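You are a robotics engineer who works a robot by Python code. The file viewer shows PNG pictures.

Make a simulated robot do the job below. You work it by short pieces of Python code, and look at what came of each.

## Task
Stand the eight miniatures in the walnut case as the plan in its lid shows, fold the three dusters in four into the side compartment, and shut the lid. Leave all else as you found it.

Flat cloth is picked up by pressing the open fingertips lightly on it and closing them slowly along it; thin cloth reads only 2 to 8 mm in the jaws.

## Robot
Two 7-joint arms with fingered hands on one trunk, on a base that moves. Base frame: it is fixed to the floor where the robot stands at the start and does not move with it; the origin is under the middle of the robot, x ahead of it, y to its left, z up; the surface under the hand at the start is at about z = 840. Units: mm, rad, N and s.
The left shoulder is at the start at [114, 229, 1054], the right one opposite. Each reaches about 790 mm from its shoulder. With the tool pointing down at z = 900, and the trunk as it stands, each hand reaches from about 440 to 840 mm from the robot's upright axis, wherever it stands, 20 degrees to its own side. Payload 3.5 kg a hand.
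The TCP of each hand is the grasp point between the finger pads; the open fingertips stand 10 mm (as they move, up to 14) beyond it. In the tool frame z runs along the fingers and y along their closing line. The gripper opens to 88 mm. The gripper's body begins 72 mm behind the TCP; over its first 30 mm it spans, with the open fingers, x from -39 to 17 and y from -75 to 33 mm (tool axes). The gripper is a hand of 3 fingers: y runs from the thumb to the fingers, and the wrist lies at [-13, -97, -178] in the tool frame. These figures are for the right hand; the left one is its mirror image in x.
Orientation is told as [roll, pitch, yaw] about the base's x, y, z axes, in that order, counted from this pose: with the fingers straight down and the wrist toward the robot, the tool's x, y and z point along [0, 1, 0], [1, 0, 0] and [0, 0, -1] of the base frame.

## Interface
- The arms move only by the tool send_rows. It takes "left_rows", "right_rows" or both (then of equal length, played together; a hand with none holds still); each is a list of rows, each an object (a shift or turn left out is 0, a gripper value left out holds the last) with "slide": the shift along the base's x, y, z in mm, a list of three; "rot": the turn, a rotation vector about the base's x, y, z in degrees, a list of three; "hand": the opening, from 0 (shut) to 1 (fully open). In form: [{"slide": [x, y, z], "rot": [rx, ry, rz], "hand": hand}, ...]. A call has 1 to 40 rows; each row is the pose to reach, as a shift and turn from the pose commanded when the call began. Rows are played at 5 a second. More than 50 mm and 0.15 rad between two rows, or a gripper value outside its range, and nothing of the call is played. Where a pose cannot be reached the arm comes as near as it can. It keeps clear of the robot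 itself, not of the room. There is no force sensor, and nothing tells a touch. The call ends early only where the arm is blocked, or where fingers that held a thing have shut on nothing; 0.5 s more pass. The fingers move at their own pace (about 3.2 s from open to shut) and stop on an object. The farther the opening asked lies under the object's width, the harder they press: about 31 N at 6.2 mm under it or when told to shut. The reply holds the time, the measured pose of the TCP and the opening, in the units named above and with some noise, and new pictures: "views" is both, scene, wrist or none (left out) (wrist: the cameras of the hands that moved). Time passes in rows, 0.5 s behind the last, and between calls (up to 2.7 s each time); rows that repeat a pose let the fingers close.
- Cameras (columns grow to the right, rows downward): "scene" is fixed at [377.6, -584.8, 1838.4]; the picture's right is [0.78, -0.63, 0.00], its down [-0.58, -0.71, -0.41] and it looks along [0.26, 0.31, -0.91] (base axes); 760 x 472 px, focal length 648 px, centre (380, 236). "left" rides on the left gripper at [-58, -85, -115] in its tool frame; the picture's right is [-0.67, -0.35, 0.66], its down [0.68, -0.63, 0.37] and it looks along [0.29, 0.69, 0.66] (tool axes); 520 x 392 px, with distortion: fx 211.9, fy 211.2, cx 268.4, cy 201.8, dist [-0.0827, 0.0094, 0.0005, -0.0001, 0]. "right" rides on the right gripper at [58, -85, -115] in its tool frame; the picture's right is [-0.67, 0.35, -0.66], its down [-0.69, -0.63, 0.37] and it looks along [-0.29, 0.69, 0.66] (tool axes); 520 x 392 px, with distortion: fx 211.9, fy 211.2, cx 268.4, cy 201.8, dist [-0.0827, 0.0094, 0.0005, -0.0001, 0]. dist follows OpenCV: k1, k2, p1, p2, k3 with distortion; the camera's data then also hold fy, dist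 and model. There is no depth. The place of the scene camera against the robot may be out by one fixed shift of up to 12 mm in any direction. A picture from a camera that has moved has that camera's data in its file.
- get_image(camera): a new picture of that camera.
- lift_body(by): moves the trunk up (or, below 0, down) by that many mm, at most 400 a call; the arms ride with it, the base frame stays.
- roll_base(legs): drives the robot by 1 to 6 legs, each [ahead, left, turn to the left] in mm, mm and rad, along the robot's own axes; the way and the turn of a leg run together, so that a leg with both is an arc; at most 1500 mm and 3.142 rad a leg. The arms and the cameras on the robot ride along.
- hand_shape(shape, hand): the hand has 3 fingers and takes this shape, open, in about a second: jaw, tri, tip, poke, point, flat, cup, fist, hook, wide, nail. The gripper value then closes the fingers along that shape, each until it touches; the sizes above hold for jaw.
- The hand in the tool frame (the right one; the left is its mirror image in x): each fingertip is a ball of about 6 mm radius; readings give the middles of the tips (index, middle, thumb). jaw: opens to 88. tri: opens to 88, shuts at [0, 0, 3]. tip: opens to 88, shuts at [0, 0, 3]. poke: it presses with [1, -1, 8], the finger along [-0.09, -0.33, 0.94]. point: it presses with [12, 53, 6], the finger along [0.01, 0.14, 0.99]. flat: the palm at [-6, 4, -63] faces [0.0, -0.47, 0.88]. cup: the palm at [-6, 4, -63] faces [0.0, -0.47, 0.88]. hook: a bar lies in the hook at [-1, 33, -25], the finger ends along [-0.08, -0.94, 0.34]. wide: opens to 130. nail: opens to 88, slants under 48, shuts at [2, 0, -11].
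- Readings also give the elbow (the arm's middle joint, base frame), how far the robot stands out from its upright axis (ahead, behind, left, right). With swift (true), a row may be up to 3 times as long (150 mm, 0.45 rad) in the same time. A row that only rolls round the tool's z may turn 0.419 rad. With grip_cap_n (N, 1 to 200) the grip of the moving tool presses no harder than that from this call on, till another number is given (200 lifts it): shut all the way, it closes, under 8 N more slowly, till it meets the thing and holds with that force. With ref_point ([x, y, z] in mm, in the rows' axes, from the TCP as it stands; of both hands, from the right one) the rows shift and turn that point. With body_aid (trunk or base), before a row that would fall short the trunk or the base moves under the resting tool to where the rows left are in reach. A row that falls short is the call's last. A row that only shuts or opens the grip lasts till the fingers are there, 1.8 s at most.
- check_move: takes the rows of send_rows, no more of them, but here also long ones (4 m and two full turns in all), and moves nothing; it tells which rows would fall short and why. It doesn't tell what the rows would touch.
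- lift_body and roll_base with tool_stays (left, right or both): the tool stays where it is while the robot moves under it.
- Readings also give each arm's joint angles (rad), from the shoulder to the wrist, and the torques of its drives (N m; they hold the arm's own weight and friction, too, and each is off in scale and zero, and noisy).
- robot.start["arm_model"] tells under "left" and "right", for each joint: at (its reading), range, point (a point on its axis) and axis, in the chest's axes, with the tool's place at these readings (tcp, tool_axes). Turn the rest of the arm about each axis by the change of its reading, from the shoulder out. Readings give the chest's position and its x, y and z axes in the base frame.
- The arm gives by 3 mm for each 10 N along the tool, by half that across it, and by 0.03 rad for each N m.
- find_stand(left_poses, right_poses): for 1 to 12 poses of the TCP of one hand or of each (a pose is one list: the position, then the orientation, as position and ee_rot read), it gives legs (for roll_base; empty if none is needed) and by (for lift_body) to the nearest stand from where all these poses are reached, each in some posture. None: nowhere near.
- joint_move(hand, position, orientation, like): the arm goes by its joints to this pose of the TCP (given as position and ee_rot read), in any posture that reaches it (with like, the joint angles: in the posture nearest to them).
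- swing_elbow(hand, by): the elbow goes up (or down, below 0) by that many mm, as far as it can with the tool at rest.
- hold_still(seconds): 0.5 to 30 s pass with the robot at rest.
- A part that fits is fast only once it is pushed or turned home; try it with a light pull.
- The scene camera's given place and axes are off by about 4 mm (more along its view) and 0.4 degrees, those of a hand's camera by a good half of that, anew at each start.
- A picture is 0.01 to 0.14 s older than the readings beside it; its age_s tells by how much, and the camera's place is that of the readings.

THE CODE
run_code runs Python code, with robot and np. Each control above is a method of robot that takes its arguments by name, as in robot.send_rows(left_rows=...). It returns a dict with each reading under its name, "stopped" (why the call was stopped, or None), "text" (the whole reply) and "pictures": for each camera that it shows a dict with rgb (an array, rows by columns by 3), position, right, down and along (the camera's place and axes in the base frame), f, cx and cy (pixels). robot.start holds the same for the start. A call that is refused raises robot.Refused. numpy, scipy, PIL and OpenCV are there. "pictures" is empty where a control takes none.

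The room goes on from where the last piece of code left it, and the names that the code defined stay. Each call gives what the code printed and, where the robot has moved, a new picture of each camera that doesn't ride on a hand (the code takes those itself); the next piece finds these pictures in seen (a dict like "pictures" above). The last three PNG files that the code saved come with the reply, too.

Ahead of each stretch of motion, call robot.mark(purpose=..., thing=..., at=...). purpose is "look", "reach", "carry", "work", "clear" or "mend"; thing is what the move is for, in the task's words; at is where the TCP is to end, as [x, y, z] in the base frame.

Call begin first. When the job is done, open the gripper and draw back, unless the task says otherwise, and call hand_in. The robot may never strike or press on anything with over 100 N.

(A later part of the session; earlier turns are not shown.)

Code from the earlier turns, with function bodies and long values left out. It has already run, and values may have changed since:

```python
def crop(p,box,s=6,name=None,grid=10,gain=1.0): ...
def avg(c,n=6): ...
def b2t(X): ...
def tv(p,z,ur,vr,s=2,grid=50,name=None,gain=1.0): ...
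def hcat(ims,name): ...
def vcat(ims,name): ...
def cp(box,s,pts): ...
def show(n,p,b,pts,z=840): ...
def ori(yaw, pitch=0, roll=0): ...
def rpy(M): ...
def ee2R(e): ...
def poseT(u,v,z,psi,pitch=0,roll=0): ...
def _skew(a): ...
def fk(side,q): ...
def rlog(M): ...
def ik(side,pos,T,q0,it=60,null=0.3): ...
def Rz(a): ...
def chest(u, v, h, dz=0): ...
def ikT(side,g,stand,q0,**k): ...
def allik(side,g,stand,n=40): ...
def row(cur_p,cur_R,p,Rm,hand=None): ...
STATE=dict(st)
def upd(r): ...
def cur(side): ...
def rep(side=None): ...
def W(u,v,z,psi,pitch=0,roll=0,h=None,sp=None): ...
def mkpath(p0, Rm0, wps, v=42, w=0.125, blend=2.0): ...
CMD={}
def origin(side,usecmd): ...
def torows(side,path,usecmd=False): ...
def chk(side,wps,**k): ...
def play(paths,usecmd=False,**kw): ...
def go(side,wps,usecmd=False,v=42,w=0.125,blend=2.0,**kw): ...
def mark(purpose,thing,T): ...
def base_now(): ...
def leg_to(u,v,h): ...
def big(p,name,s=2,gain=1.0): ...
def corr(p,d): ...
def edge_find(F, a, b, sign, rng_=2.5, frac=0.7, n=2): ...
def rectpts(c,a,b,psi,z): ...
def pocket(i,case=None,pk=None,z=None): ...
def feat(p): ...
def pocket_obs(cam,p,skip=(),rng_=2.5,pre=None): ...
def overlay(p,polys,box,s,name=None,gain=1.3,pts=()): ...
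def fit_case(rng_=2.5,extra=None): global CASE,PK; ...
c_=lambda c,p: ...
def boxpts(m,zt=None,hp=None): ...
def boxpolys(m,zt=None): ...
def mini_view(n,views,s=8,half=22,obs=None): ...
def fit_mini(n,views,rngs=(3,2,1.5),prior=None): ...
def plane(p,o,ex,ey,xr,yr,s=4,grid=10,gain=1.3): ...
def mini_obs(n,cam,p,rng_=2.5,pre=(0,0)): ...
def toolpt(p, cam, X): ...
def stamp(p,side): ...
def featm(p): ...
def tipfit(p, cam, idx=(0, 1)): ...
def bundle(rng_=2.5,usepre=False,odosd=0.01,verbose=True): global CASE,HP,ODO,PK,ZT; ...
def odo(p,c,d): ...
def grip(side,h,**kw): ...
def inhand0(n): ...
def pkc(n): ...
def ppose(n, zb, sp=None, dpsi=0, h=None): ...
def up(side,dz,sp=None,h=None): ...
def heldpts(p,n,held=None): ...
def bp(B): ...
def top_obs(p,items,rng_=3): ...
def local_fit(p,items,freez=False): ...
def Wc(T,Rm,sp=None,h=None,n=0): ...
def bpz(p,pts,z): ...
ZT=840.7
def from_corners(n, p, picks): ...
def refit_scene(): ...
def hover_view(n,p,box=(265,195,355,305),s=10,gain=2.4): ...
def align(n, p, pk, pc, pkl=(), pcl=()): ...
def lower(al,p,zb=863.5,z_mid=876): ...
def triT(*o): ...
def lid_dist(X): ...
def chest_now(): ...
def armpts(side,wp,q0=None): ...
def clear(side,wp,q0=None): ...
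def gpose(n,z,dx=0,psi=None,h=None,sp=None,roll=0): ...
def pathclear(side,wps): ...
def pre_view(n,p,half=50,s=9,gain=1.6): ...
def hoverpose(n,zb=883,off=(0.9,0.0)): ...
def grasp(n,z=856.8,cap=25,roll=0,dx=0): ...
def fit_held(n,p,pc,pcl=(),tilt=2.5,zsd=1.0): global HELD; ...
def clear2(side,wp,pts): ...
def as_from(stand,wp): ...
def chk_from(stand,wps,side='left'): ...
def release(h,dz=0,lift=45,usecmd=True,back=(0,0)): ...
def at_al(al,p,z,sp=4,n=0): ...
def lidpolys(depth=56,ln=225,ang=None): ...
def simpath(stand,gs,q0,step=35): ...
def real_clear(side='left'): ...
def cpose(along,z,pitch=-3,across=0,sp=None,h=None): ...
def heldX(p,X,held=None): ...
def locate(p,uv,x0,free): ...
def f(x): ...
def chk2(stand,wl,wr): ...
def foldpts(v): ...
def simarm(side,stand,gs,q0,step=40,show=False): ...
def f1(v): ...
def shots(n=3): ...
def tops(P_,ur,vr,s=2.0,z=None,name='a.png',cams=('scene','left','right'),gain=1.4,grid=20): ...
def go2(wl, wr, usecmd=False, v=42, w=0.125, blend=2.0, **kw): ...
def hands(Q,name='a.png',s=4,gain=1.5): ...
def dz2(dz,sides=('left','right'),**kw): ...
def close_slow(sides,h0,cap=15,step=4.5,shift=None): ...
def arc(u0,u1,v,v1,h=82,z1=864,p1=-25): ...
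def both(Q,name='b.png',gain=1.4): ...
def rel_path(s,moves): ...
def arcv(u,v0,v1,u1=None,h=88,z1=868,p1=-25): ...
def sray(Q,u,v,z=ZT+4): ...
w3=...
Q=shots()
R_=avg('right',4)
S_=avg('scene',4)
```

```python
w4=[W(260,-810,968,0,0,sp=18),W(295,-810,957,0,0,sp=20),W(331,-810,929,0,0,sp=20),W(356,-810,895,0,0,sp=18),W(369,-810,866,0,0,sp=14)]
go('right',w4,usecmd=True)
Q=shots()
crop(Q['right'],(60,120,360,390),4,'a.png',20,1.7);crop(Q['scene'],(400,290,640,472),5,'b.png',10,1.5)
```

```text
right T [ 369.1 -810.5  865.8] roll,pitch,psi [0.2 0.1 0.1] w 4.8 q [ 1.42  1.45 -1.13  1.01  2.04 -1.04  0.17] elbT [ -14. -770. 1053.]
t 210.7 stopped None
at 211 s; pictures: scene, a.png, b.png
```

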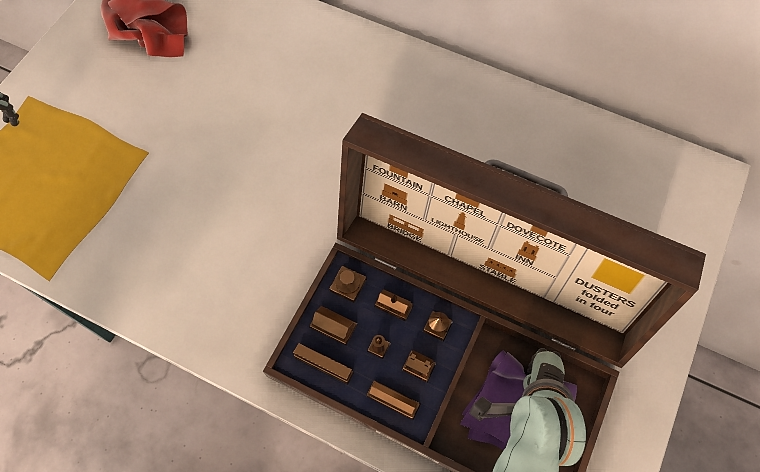

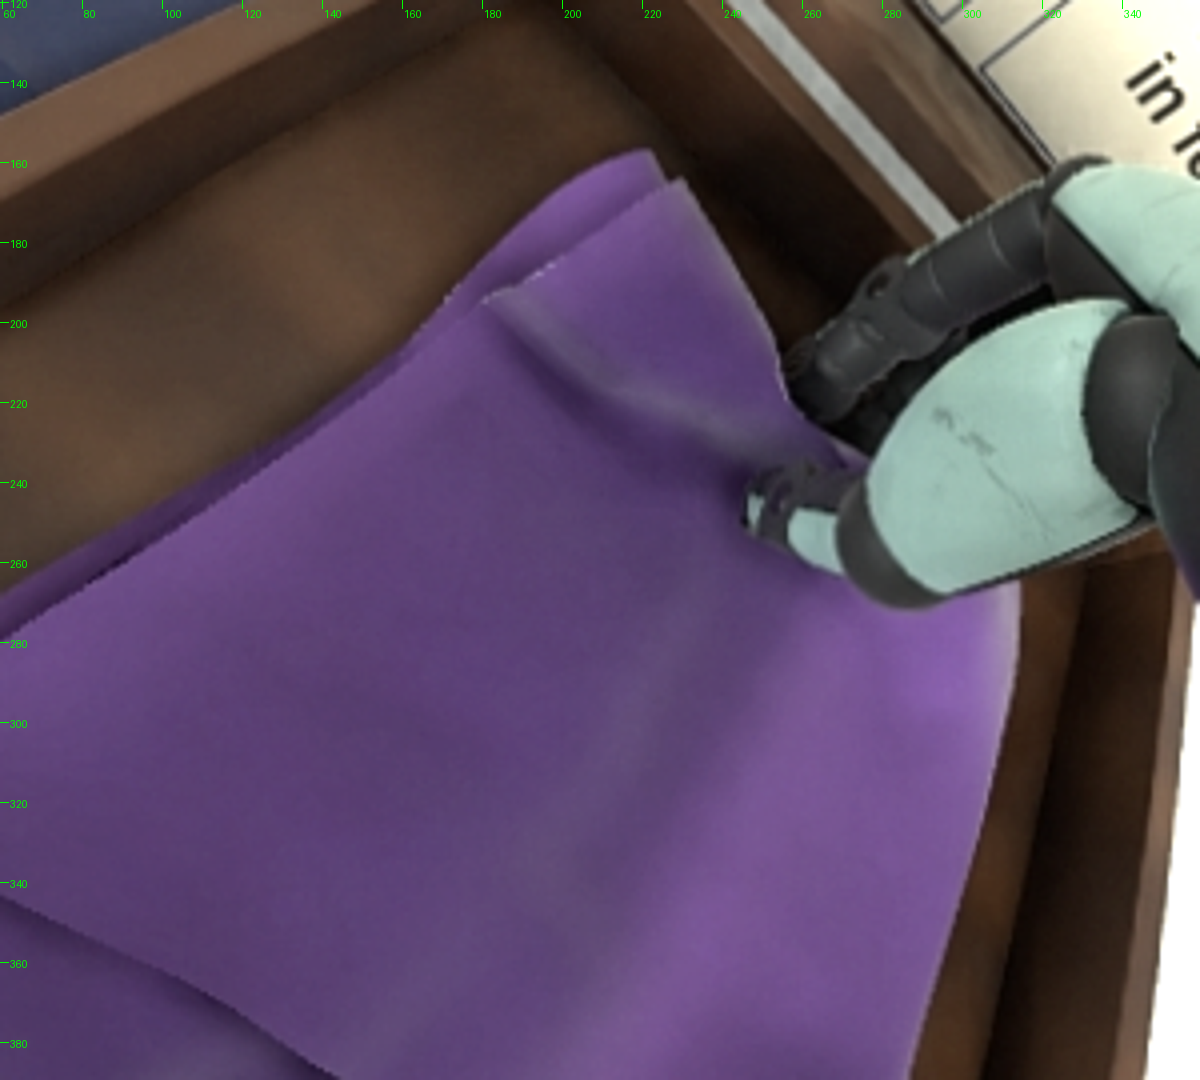

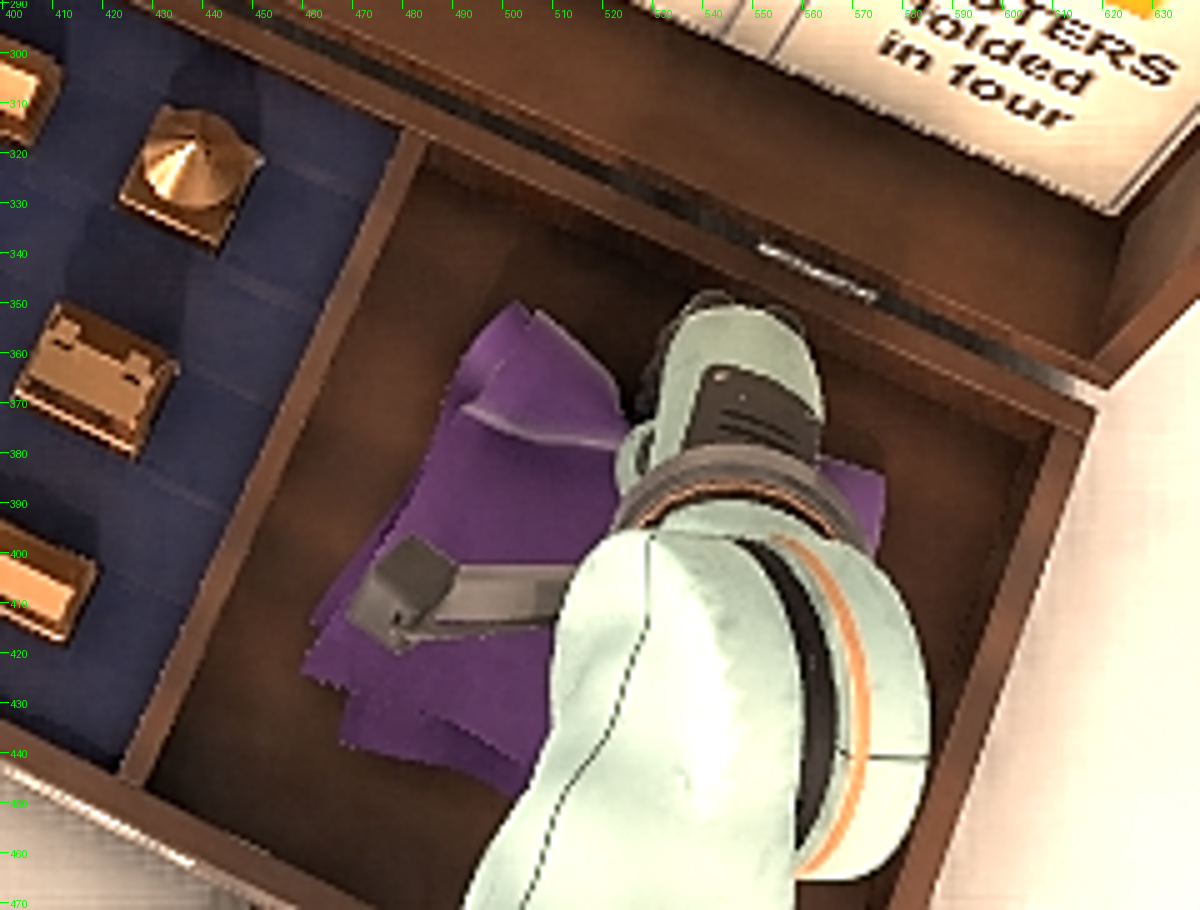

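```python
mark('clear','purple duster',(300,-700,1010))
path=rel_path('right',[((3,0,0),4,26),((3,0,14),2,26),((0,0,40),2,30)])
p,Rm,_=path[-1]
path+=mkpath(p,Rm,[W(350,-800,960,0,0,h=30),W(300,-700,1010,0,0,h=30)])
play({'right':path},True);rep('right')
Q=shots()
tops(Q,(190,450),(-930,-690),3,z=855,name='a.png',cams=('scene','right'),gain=1.8)
crop(Q['scene'],(400,290,640,472),5,'b.png',10,1.6)
```

```text
right T [ 300.2 -699.6 1009.6] roll,pitch,psi [0.1 0.  0.1] w 29.8 q [ 1.72  1.7  -1.12  1.6   2.01 -1.41  0.79] elbT [ -70. -786. 1119.]
t 214.8 stopped None
at 215 s; pictures: scene, a.png, b.png
```

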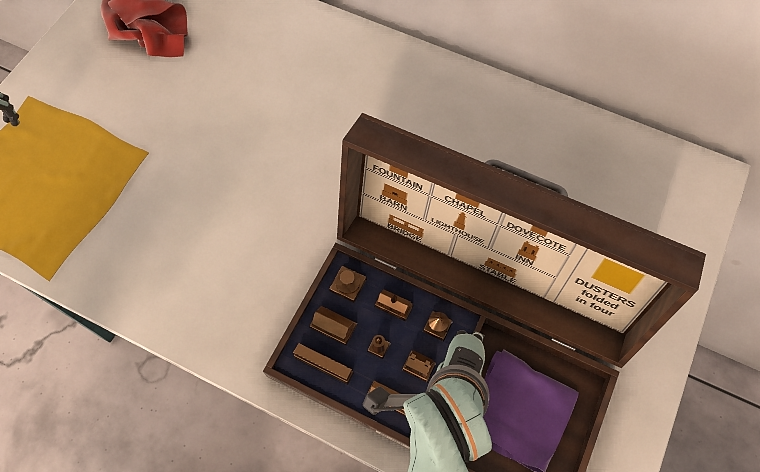

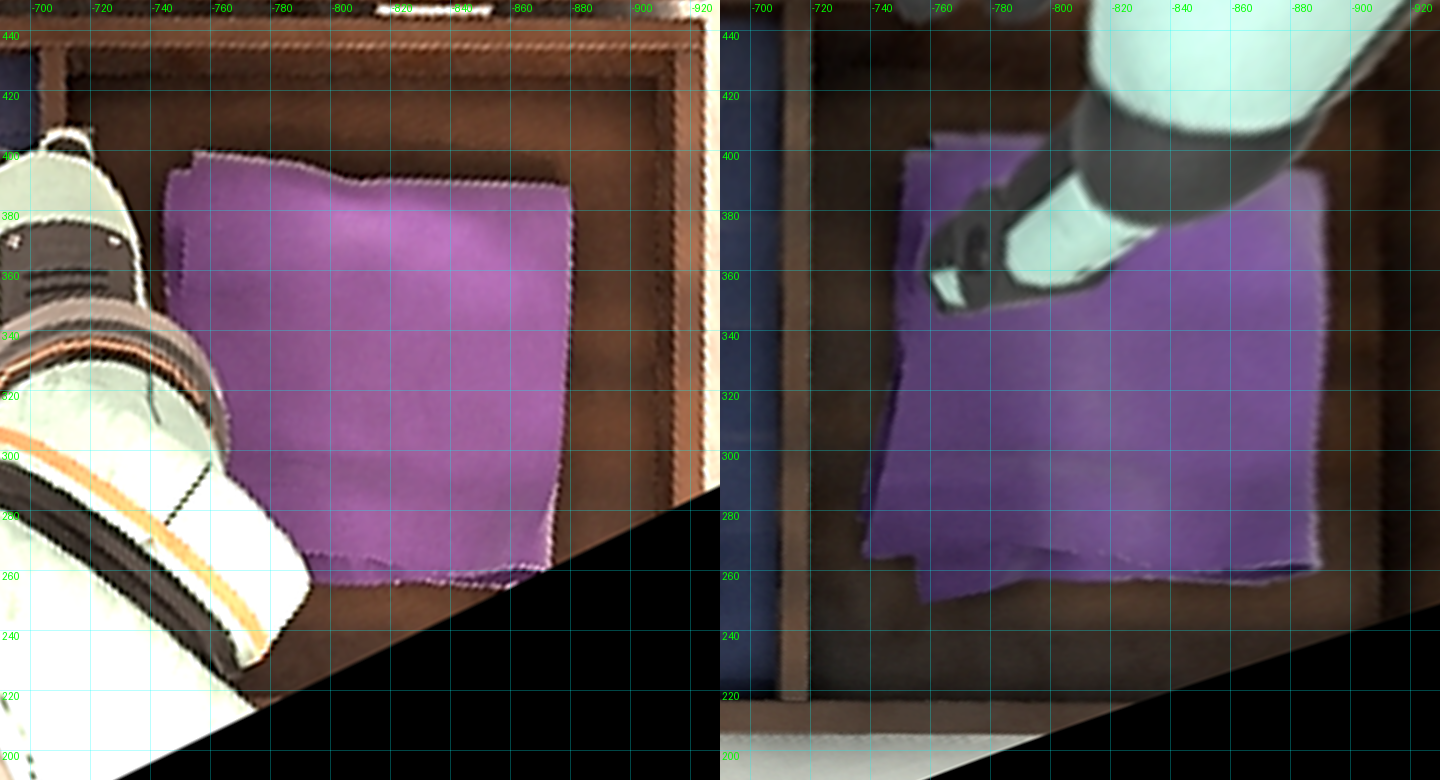

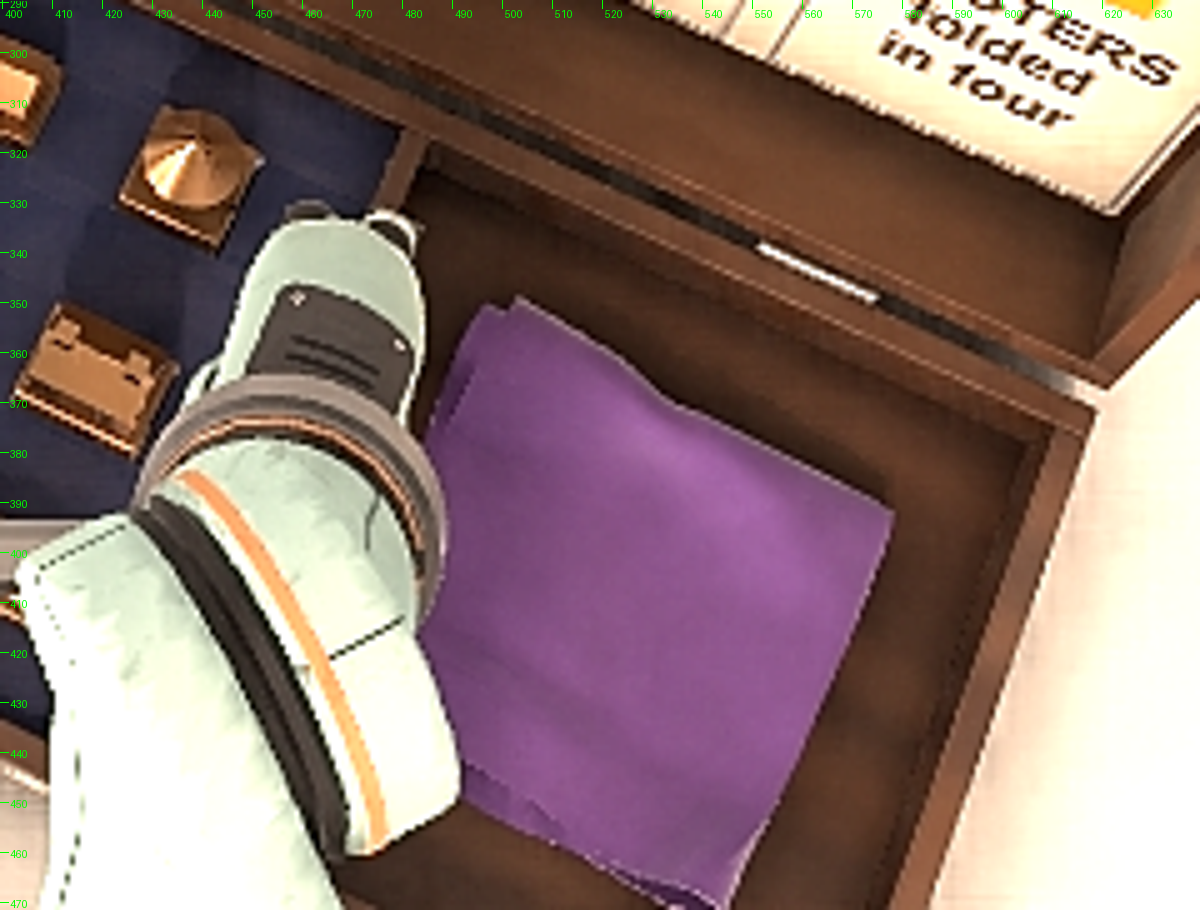

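```python
tops(Q,(150,500),(-100,260),2.2,z=ZT+1.5,name='a.png',cams=('scene','left'),gain=1.1)
print({k:v for k,v in STATE.items() if k not in('text','pictures')})
```

```text
{'stopped': None, 'time': 214.8, 'left_position': [274.2, 192.8, 1000.0], 'left_ee_rot': [0.0, -0.005, 0.438], 'left_gripper_width': 50.0, 'left_shape': 'jaw', 'left_fingertips': [[-5.0, 31.2, 2.8], [8.7, 31.4, 3.3], [0.5, -31.5, 3.1]], 'left_joint angles': [1.457, 1.36, -0.639, 1.604, 1.82, -1.738, 1.089], 'left_joint torques': [10.7, 7.7, 5.07, 0.62, -0.11, 0.1, 0.05], 'left_elbow': [-85.0, 177.0, 1060.0], 'right_position': [567.8, -507.2, 1009.6], 'right_ee_rot': [0.002, 0.0, 0.438], 'right_gripper_width': 29.8, 'right_shape': 'jaw', 'right_fingertips': [[5.3, 21.2, 2.7], [-9.4, 20.9, 3.8], [-0.5, -23.0, 3.3]], 'right_joint angles': [1.716, 1.695, -1.115, 1.6, 2.007, -1.41, 0.787], 'right_joint torques': [8.34, 3.74, 5.95, -1.33, -0.03, 0.16, 0.02], 'right_elbow': [269.0, -742.0, 1119.0], 'trunk travel left (down, up)': [-119.0, 336.0], 'robot x, y, heading': [-153.0, -379.9, 0.441], 'stands out': [690.0, 260.0, 550.0, 570.0], 'chest position': [-95.1, -355.6, 1031.6], 'chest axes': [[0.8632, 0.4096, -0.2953], [-0.4286, 0.9035, 0.0003], [0.2669, 0.1263, 0.9554]], 'arm_model': {'left': {'at': [2.72114, 0.66113, -1.32575, 1.4652, 2.54015, -2.15513, 2.16281], 'range': [[-1.15192, 2.96706], [-0.40143, 2.56563], [-2.56563, 2.56563], [0.03491, 2.51327], [-2.86234, 2.86234], [-2.86234, 2.86234], [-3.00197, 3.00197]], 'point': [[36.6, 174.8, 0.2], [44.6, 231.0, 36.5], [78.9, 238.9, 119.7], [156.4, 228.6, 317.6], [163.7, 145.0, 364.1], [155.5, -44.3, 407.5], [200.1, -44.4, 375.4]], 'axis': [[0.0004, -0.9558, -0.2939], [-0.9142, -0.1195, 0.3873], [-0.379, -0.0866, -0.9213], [0.9217, -0.1241, -0.3675], [0.0421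, 0.9738, -0.2233], [-0.826, 0.4824, -0.2917], [-0.8113, 0.0013, 0.5847]], 'slides': [False, False, False, False, False, False, False], 'tcp': [300.7, -57.3, 266.4], 'tool_axes': [[-0.0002, 1.0, -0.0024], [0.9552, 0.0009, 0.296], [0.296, -0.0022, -0.9552]]}, 'right': {'at': [-0.86725, 1.85354, 2.2712, 1.61705, -2.46179, 2.65482, 2.39285], 'range': [[-1.15192, 2.96706], [-0.40143, 2.56563], [-2.56563, 2.56563], [0.03491, 2.51327], [-2.86234, 2.86234], [-2.86234, 2.86234], [-3.00197, 3.00197]], 'point': [[36.4, -171.2, 0.8], [21.2, -236.5, 7.6], [19.9, -323.0, 33.4], [21.5, -516.9, 121.1], [36.3, -514.5, 215.9], [68.1, -451.4, 397.0], [112.7, -451.5, 364.8]], 'axis': [[-0.0014, -0.9548, 0.2972], [-0.6491, 0.2269, 0.7261], [-0.0146, -0.958, 0.2864], [-0.9865, 0.0605, 0.1522], [0.1637, 0.3242, 0.9317], [0.75, 0.6353, 0.184], [0.811, -0.0008, -0.585]], 'slides': [False, False, False, False, False, False, False], 'tcp': [213.2, -439.0, 255.7], 'tool_axes': [[-0.0007, 1.0, -0.0022], [0.9553, 0.0013, 0.2956], [0.2956, -0.0019, -0.9553]]}}, "left joints allow a turn about the tool's z of": [1.571, -1.92], 'stopped in row 4 (left hand)': 'the held thing left the tool; the commanded pose is now the measured one', 'stopped in row 13 (left hand)': 'the held thing left the tool; the commanded pose is now the measured one', 'stopped in row 2 (left hand)': 'the held thing left the tool; the commanded pose is now the measured one', 'left hand out of reach, approached as far as the arm can': 'row 1', "right joints allow a turn about the tool's z of": [2.094, -1.222]}
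at 215 s; pictures: a.png
```

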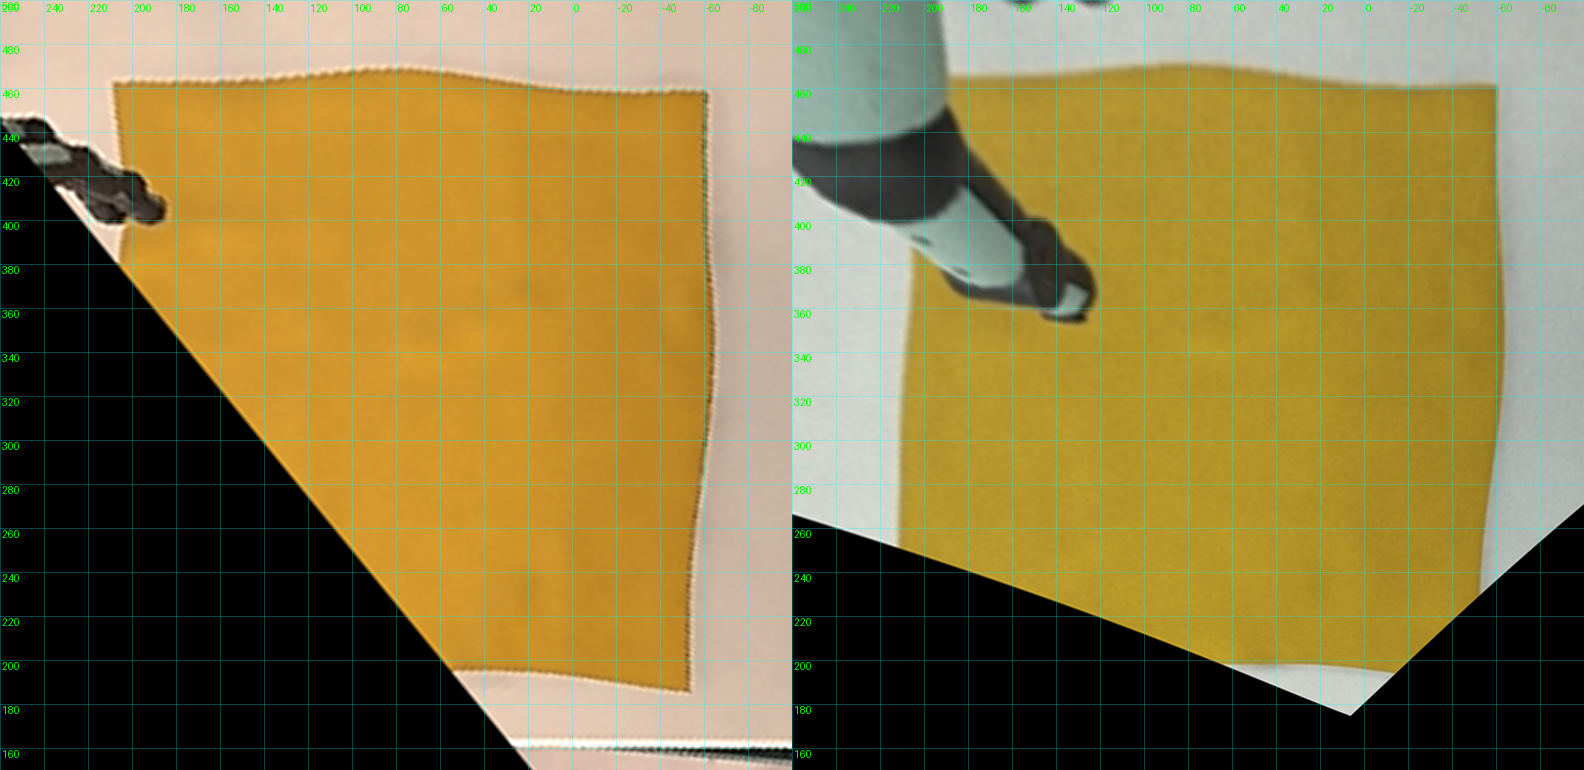

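```python
both(Q,'b.png',1.1)
hcat([tv(c_(c,Q[c]),0,(-900,1500),(-600,1800),0.35,200,None,1.0) for c in ('left','right')],'a.png')
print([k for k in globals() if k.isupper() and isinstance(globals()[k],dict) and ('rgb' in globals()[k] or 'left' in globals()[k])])
```

```text
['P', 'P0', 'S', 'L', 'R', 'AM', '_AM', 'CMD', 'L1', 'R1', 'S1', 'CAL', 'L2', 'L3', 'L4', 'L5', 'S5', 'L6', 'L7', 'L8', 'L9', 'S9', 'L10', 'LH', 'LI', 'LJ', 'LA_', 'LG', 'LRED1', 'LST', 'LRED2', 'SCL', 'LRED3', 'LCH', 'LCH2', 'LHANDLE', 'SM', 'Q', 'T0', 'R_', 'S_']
at 215 s; pictures: b.png, a.png
```

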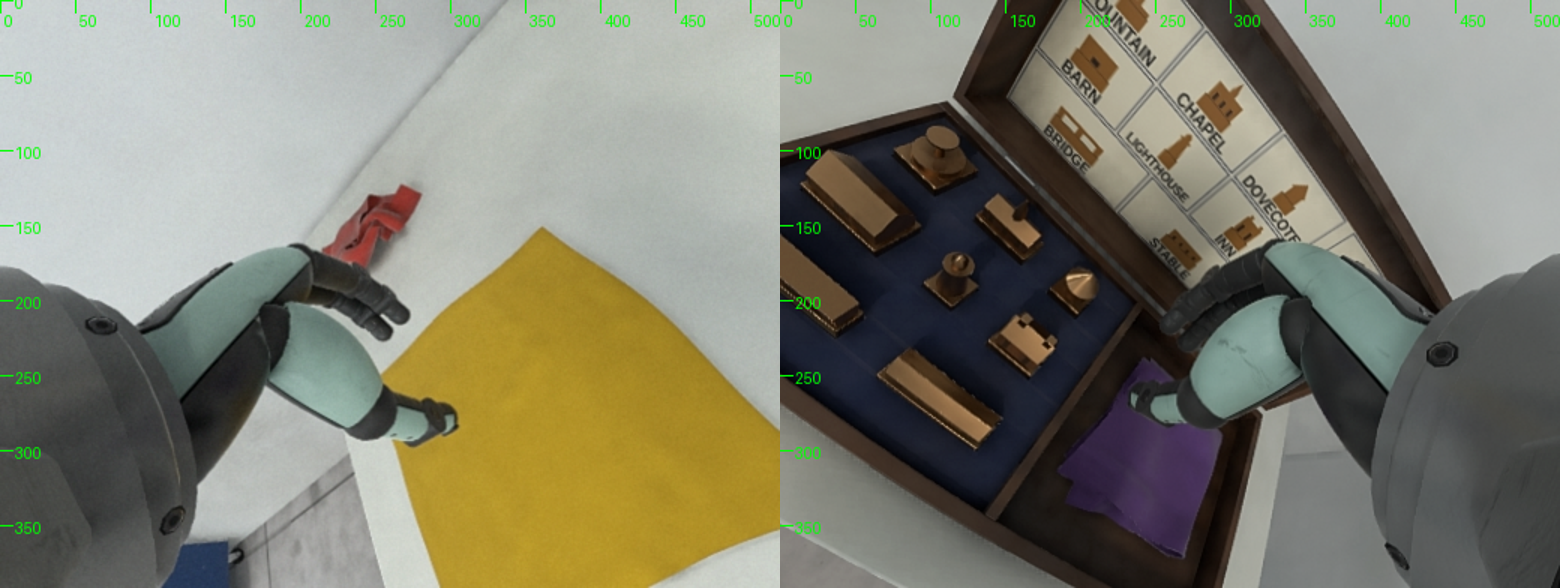

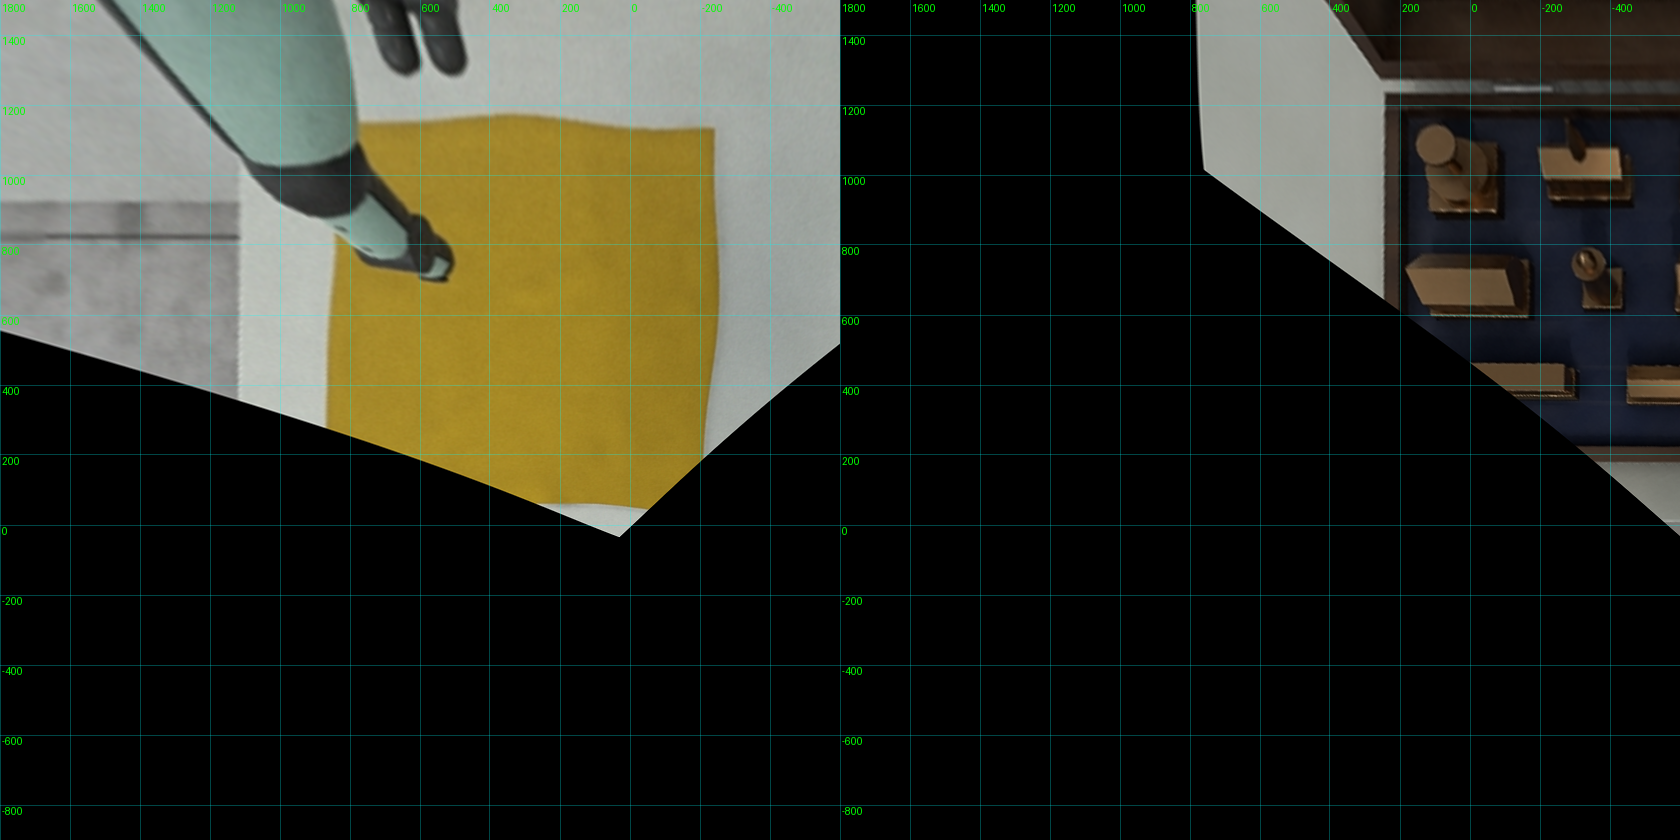

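```python
st=(-300,40,0)
wl=[W(390,230,950,0,0,h=38),W(429.3,184,890,0,0,h=38),W(429.3,184,849,0,0)]
wr=[W(380,-130,960,0,0,h=38),W(425.3,-38,890,0,0,h=38),W(425.3,-38,849,0,0)]
print(chk2(st,wl+arc(429.3,263,184,190),wr+arc(425.3,259,-38,-31)))
mark('reach','yellow duster',(425.3,-38,849))
r=upd(robot.roll_base(legs=[leg_to(*st)]));CMD.clear();print(base_now());rep()
```

```text
ok
(np.float64(-303.4729207673727), np.float64(34.92544002471432), np.float64(0.0955514267300579))
left T [331.9 370.6 999. ] roll,pitch,psi [-0.1  0.2 -0.4] w 50.0 q [ 1.46  1.36 -0.64  1.6   1.83 -1.74  1.09] elbT [   3.  510. 1061.]
right T [ 295.6 -387.9 1010.2] roll,pitch,psi [ 0.1  0.1 -0.4] w 29.8 q [ 1.72  1.7  -1.12  1.6   2.01 -1.41  0.78] elbT [ -75. -471. 1119.]
t 217.3 stopped None
at 217 s; pictures: scene
```

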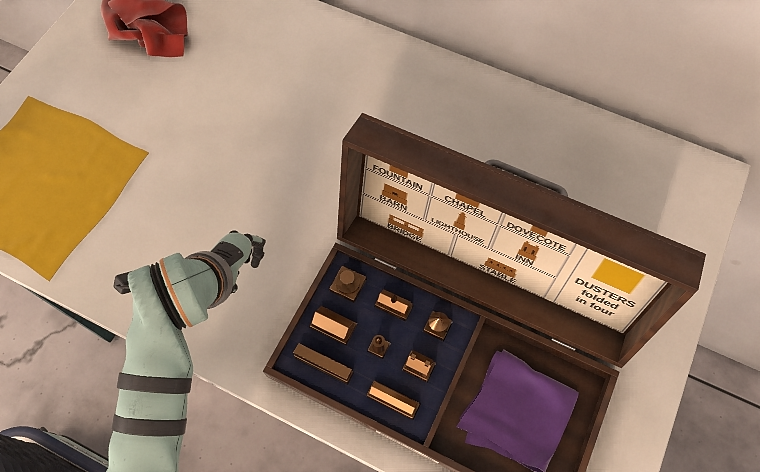

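```python
QY0=shots()
wl=[W(390,240,950,0,0,h=38),W(429.3,184,885,0,0,h=38)]
wr=[W(385,-130,955,0,0,h=38),W(425.3,-38,885,0,0,h=38)]
go2(wl,wr)
QY1=shots()
tops(QY1,(150,500),(-100,260),1.7,z=ZT+1.5,name='a.png',gain=1.1)
hcat([crop(QY0['left'],(200,60,460,330),3,None,20,1.2),crop(QY1['left'],(200,60,460,330),3,None,20,1.2)],'b.png')
```

```text
left T [429.4 182.9 884.8] roll,pitch,psi [0.2 0.  0.1] w 37.4 q [ 1.58  0.75 -0.88  1.24  1.37 -1.6   1.24] elbT [ 105.  367. 1005.]
right T [425.2 -39.7 883.8] roll,pitch,psi [ 0.2 -0.1 -0. ] w 36.6 q [ 1.83  0.67 -1.28  1.16  1.5  -1.41  1.38] elbT [ 117. -254. 1058.]
t 220.9 stopped None
at 221 s; pictures: scene, a.png, b.png
```

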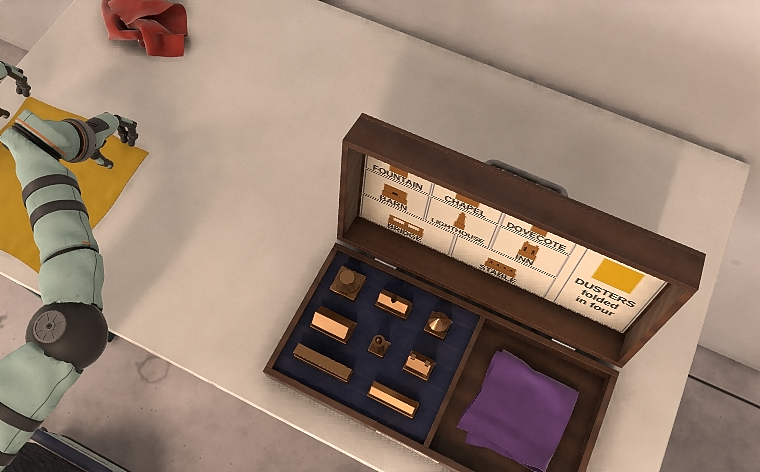

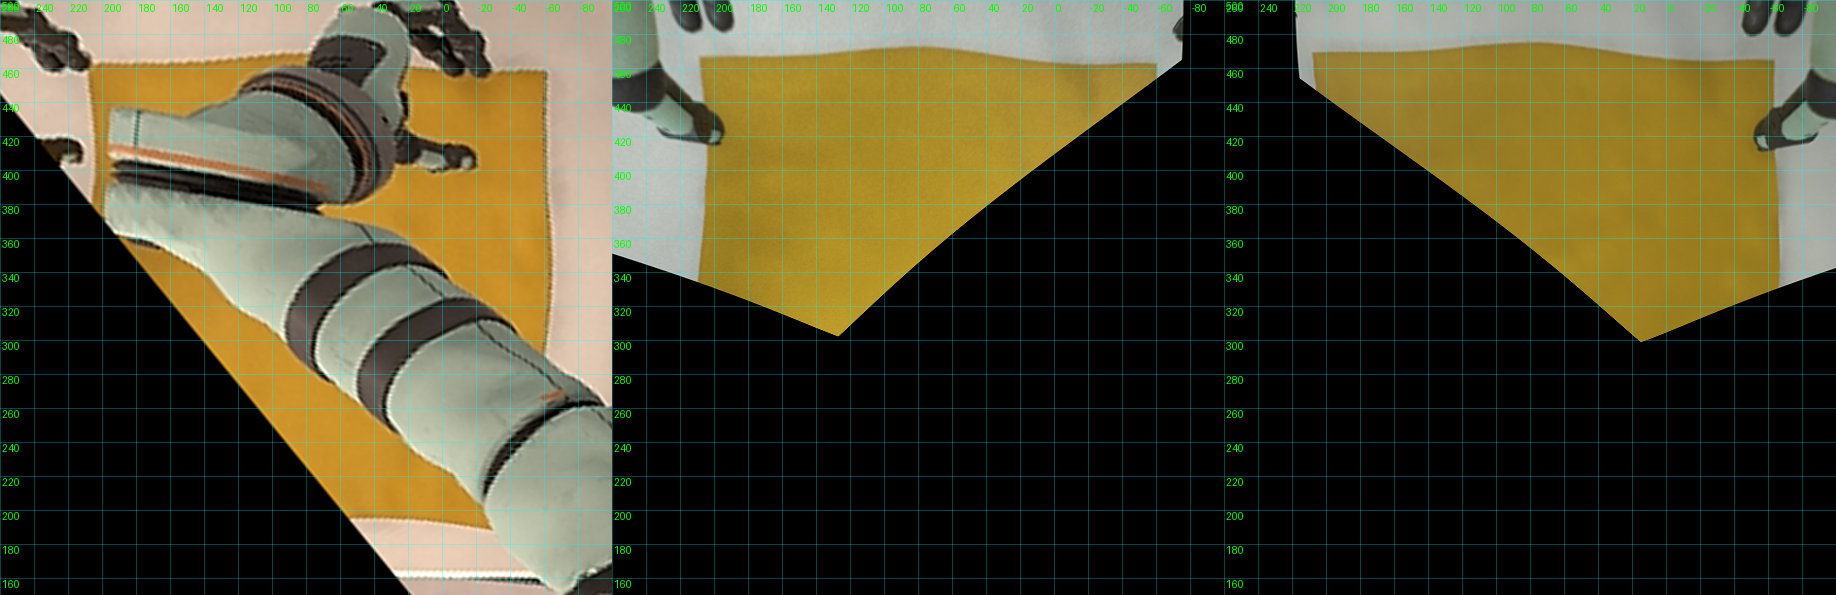

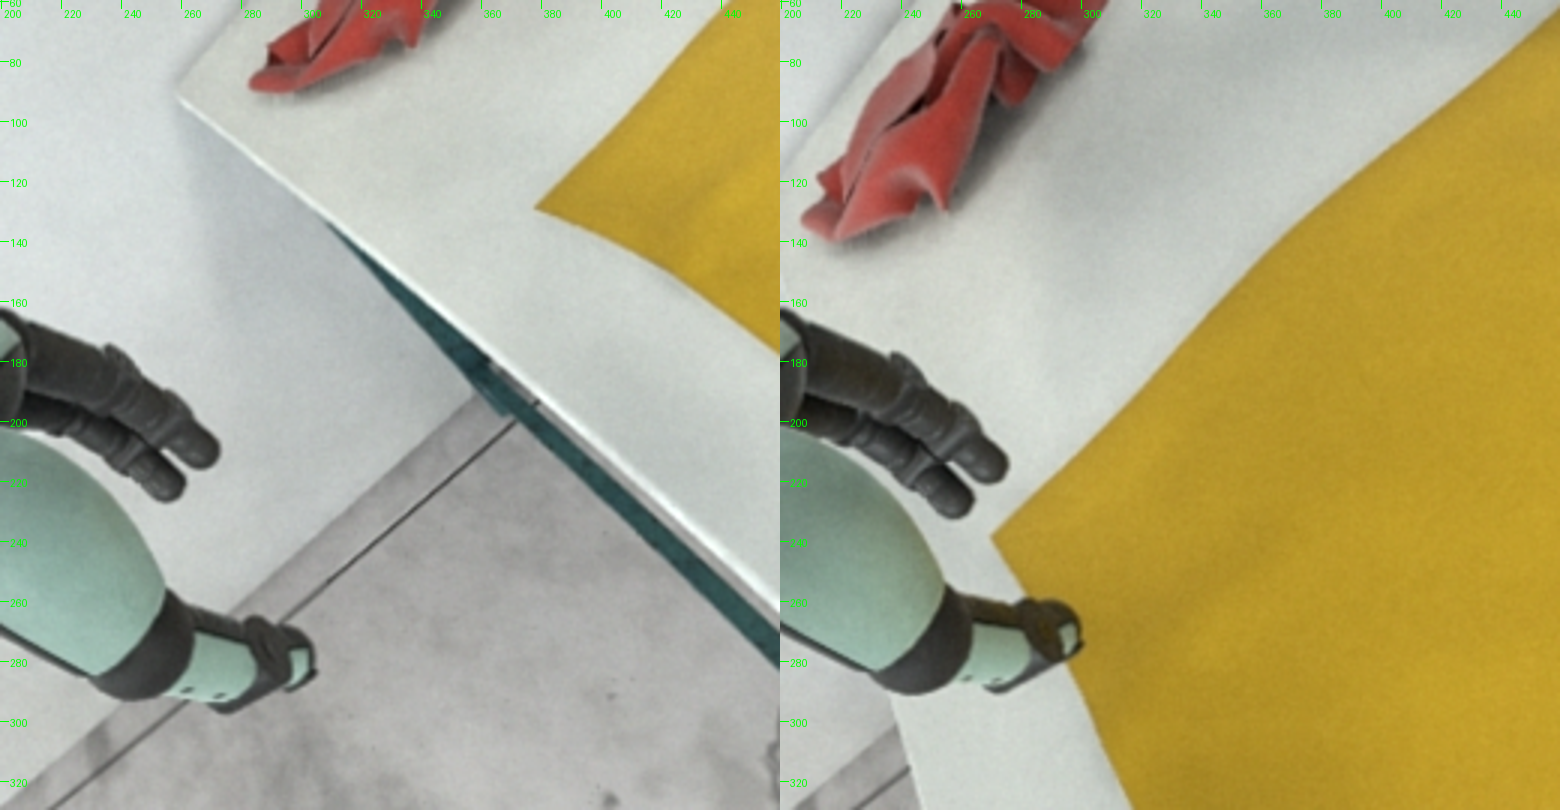

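```python
go2([W(432,184,866,0,0,sp=16),W(432,184,848.6,0,0,sp=9)],[W(428.5,-39,866,0,0,sp=16),W(428.5,-39,848.6,0,0,sp=9)],usecmd=True)
close_slow(['left','right'],38)
Q=shots()
hands(Q,'a.png',4,1.2)
tops(Q,(150,500),(-100,260),1.7,z=ZT+1.5,name='b.png',gain=1.1)
```

```text
left T [431.6 182.9 850.2] roll,pitch,psi [ 0.3 -0.2  0.1] w 37.6 q [ 1.53  0.73 -0.89  1.22  1.3  -1.52  1.21] elbT [103. 366. 987.]
right T [428.4 -40.6 850.6] roll,pitch,psi [ 0.3 -0.3 -0. ] w 37.4 q [ 1.77  0.64 -1.3   1.13  1.43 -1.34  1.37] elbT [ 118. -253. 1039.]
t 222.6 stopped None
left T [432.1 182.8 849. ] roll,pitch,psi [0.2 0.  0.1] w 8.3 q [ 1.53  0.73 -0.89  1.22  1.3  -1.52  1.22] elbT [103. 366. 987.]
right T [428.6 -40.8 849.3] roll,pitch,psi [ 0.2 -0.1  0.1] w 12.2 q [ 1.77  0.65 -1.3   1.14  1.43 -1.34  1.37] elbT [ 118. -253. 1038.]
t 224.5 stopped None
left [[-5.0, 6.3, 2.0], [9.2, 6.3, 1.1], [-0.1, 0.2, -1.0]]
right [[5.6, 8.8, 2.0], [-8.2, 9.9, 0.7], [0.4, -3.5, 0.4]]
at 225 s; pictures: scene, a.png, b.png
```

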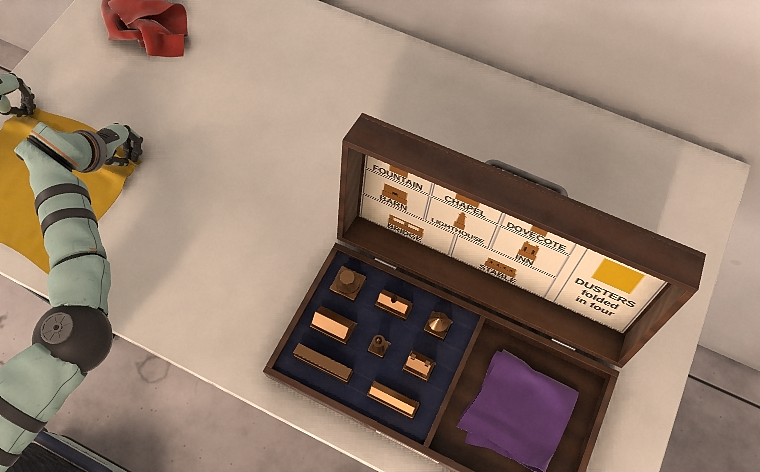

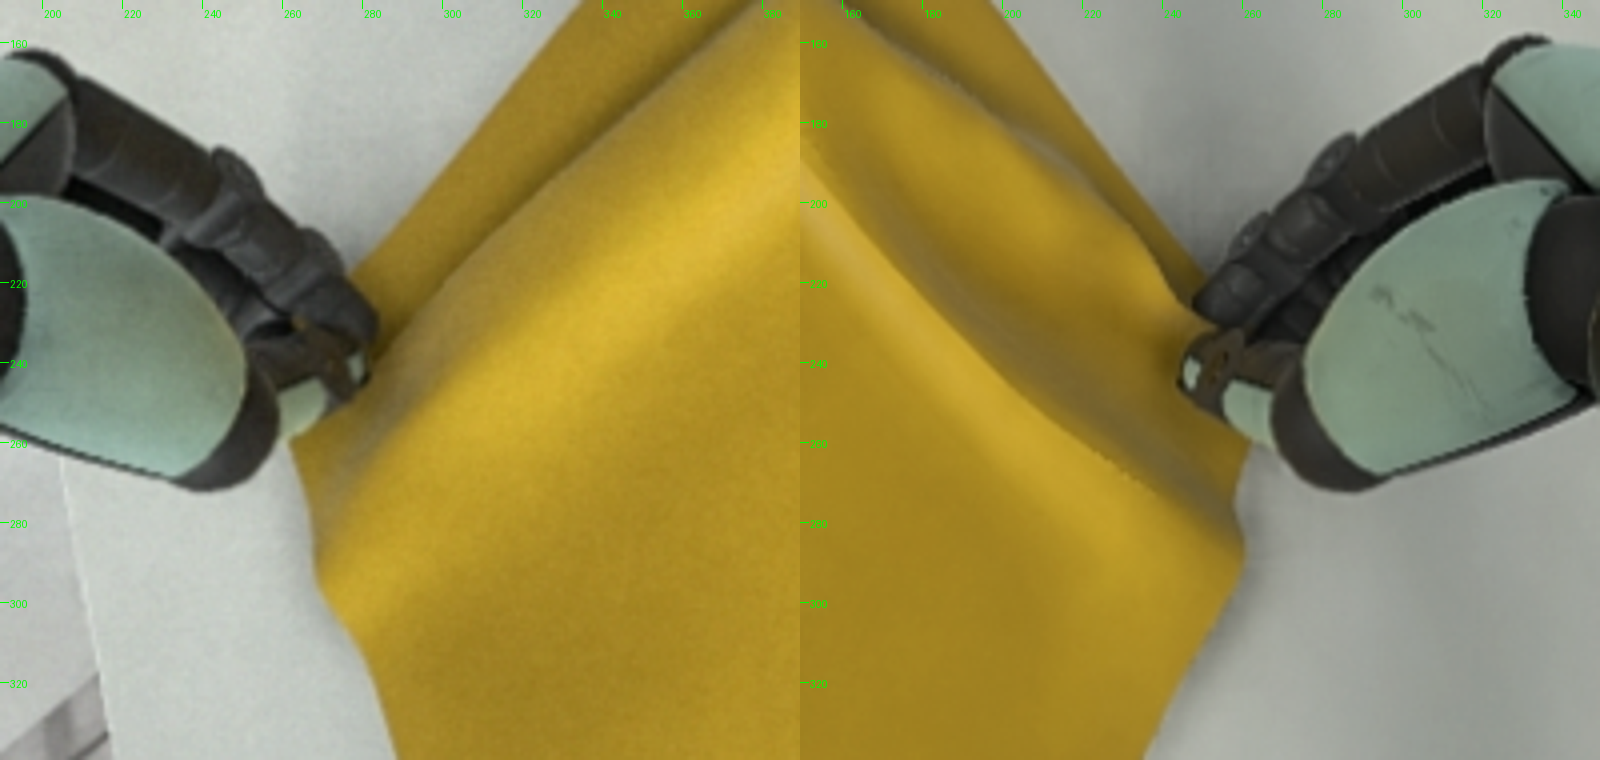

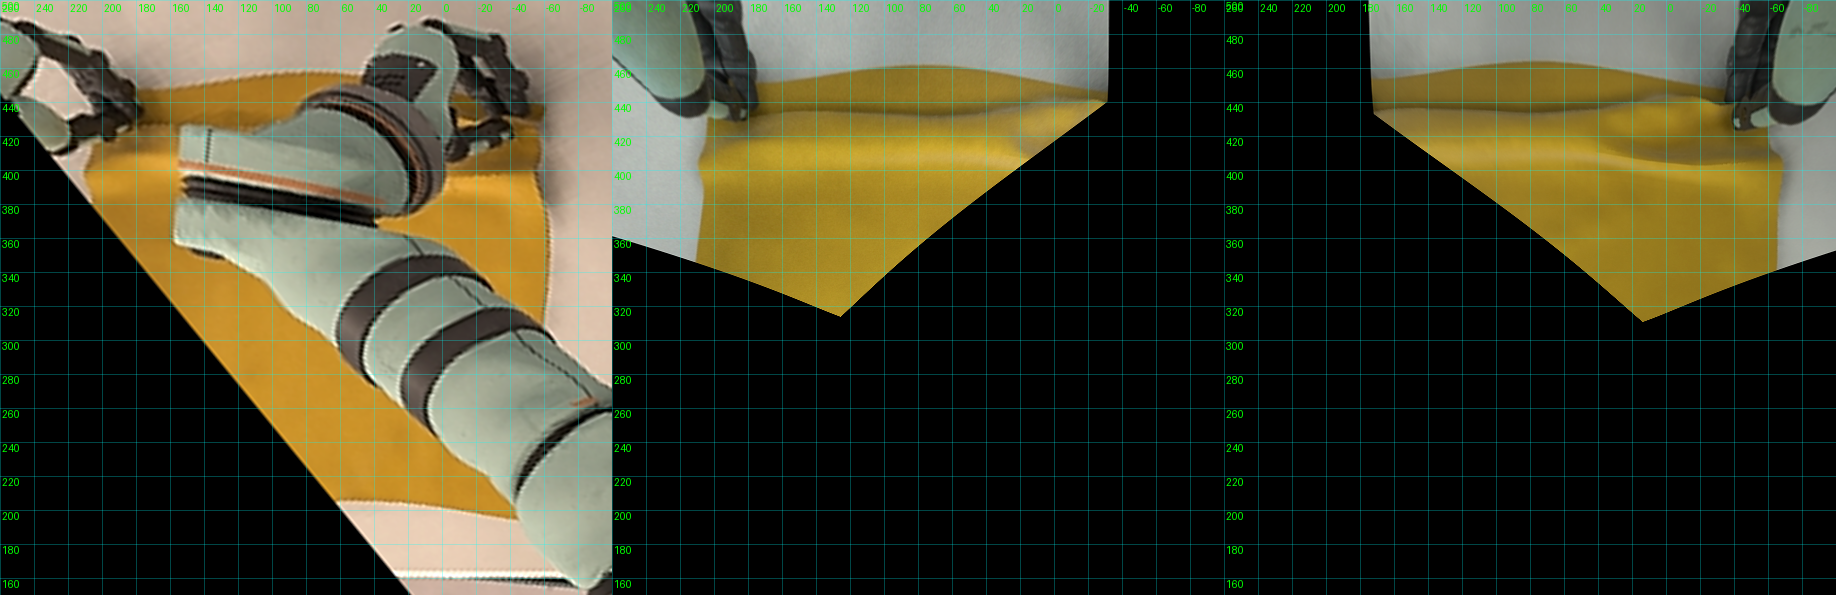

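```python
L_=avg('left',4);R_=avg('right',4);S_=avg('scene',4)
hcat([crop(L_,(245,200,325,280),10,None,10,1.8),crop(R_,(200,195,280,275),10,None,10,1.8)],'a.png')
crop(S_,(0,70,160,200),9,'b.png',10,1.3)
rep();print(STATE['left_fingertips'],STATE['right_fingertips'])
```

```text
left T [432.1 182.8 849. ] roll,pitch,psi [0.2 0.  0.1] w 8.3 q [ 1.53  0.73 -0.89  1.22  1.3  -1.52  1.22] elbT [103. 366. 987.]
right T [428.6 -40.8 849.3] roll,pitch,psi [ 0.2 -0.1  0.1] w 12.2 q [ 1.77  0.65 -1.3   1.14  1.43 -1.34  1.37] elbT [ 118. -253. 1038.]
t 224.5 stopped None
[[-5.0, 6.3, 2.0], [9.2, 6.3, 1.1], [-0.1, 0.2, -1.0]] [[5.6, 8.8, 2.0], [-8.2, 9.9, 0.7], [0.4, -3.5, 0.4]]
at 225 s; pictures: a.png, b.png
```

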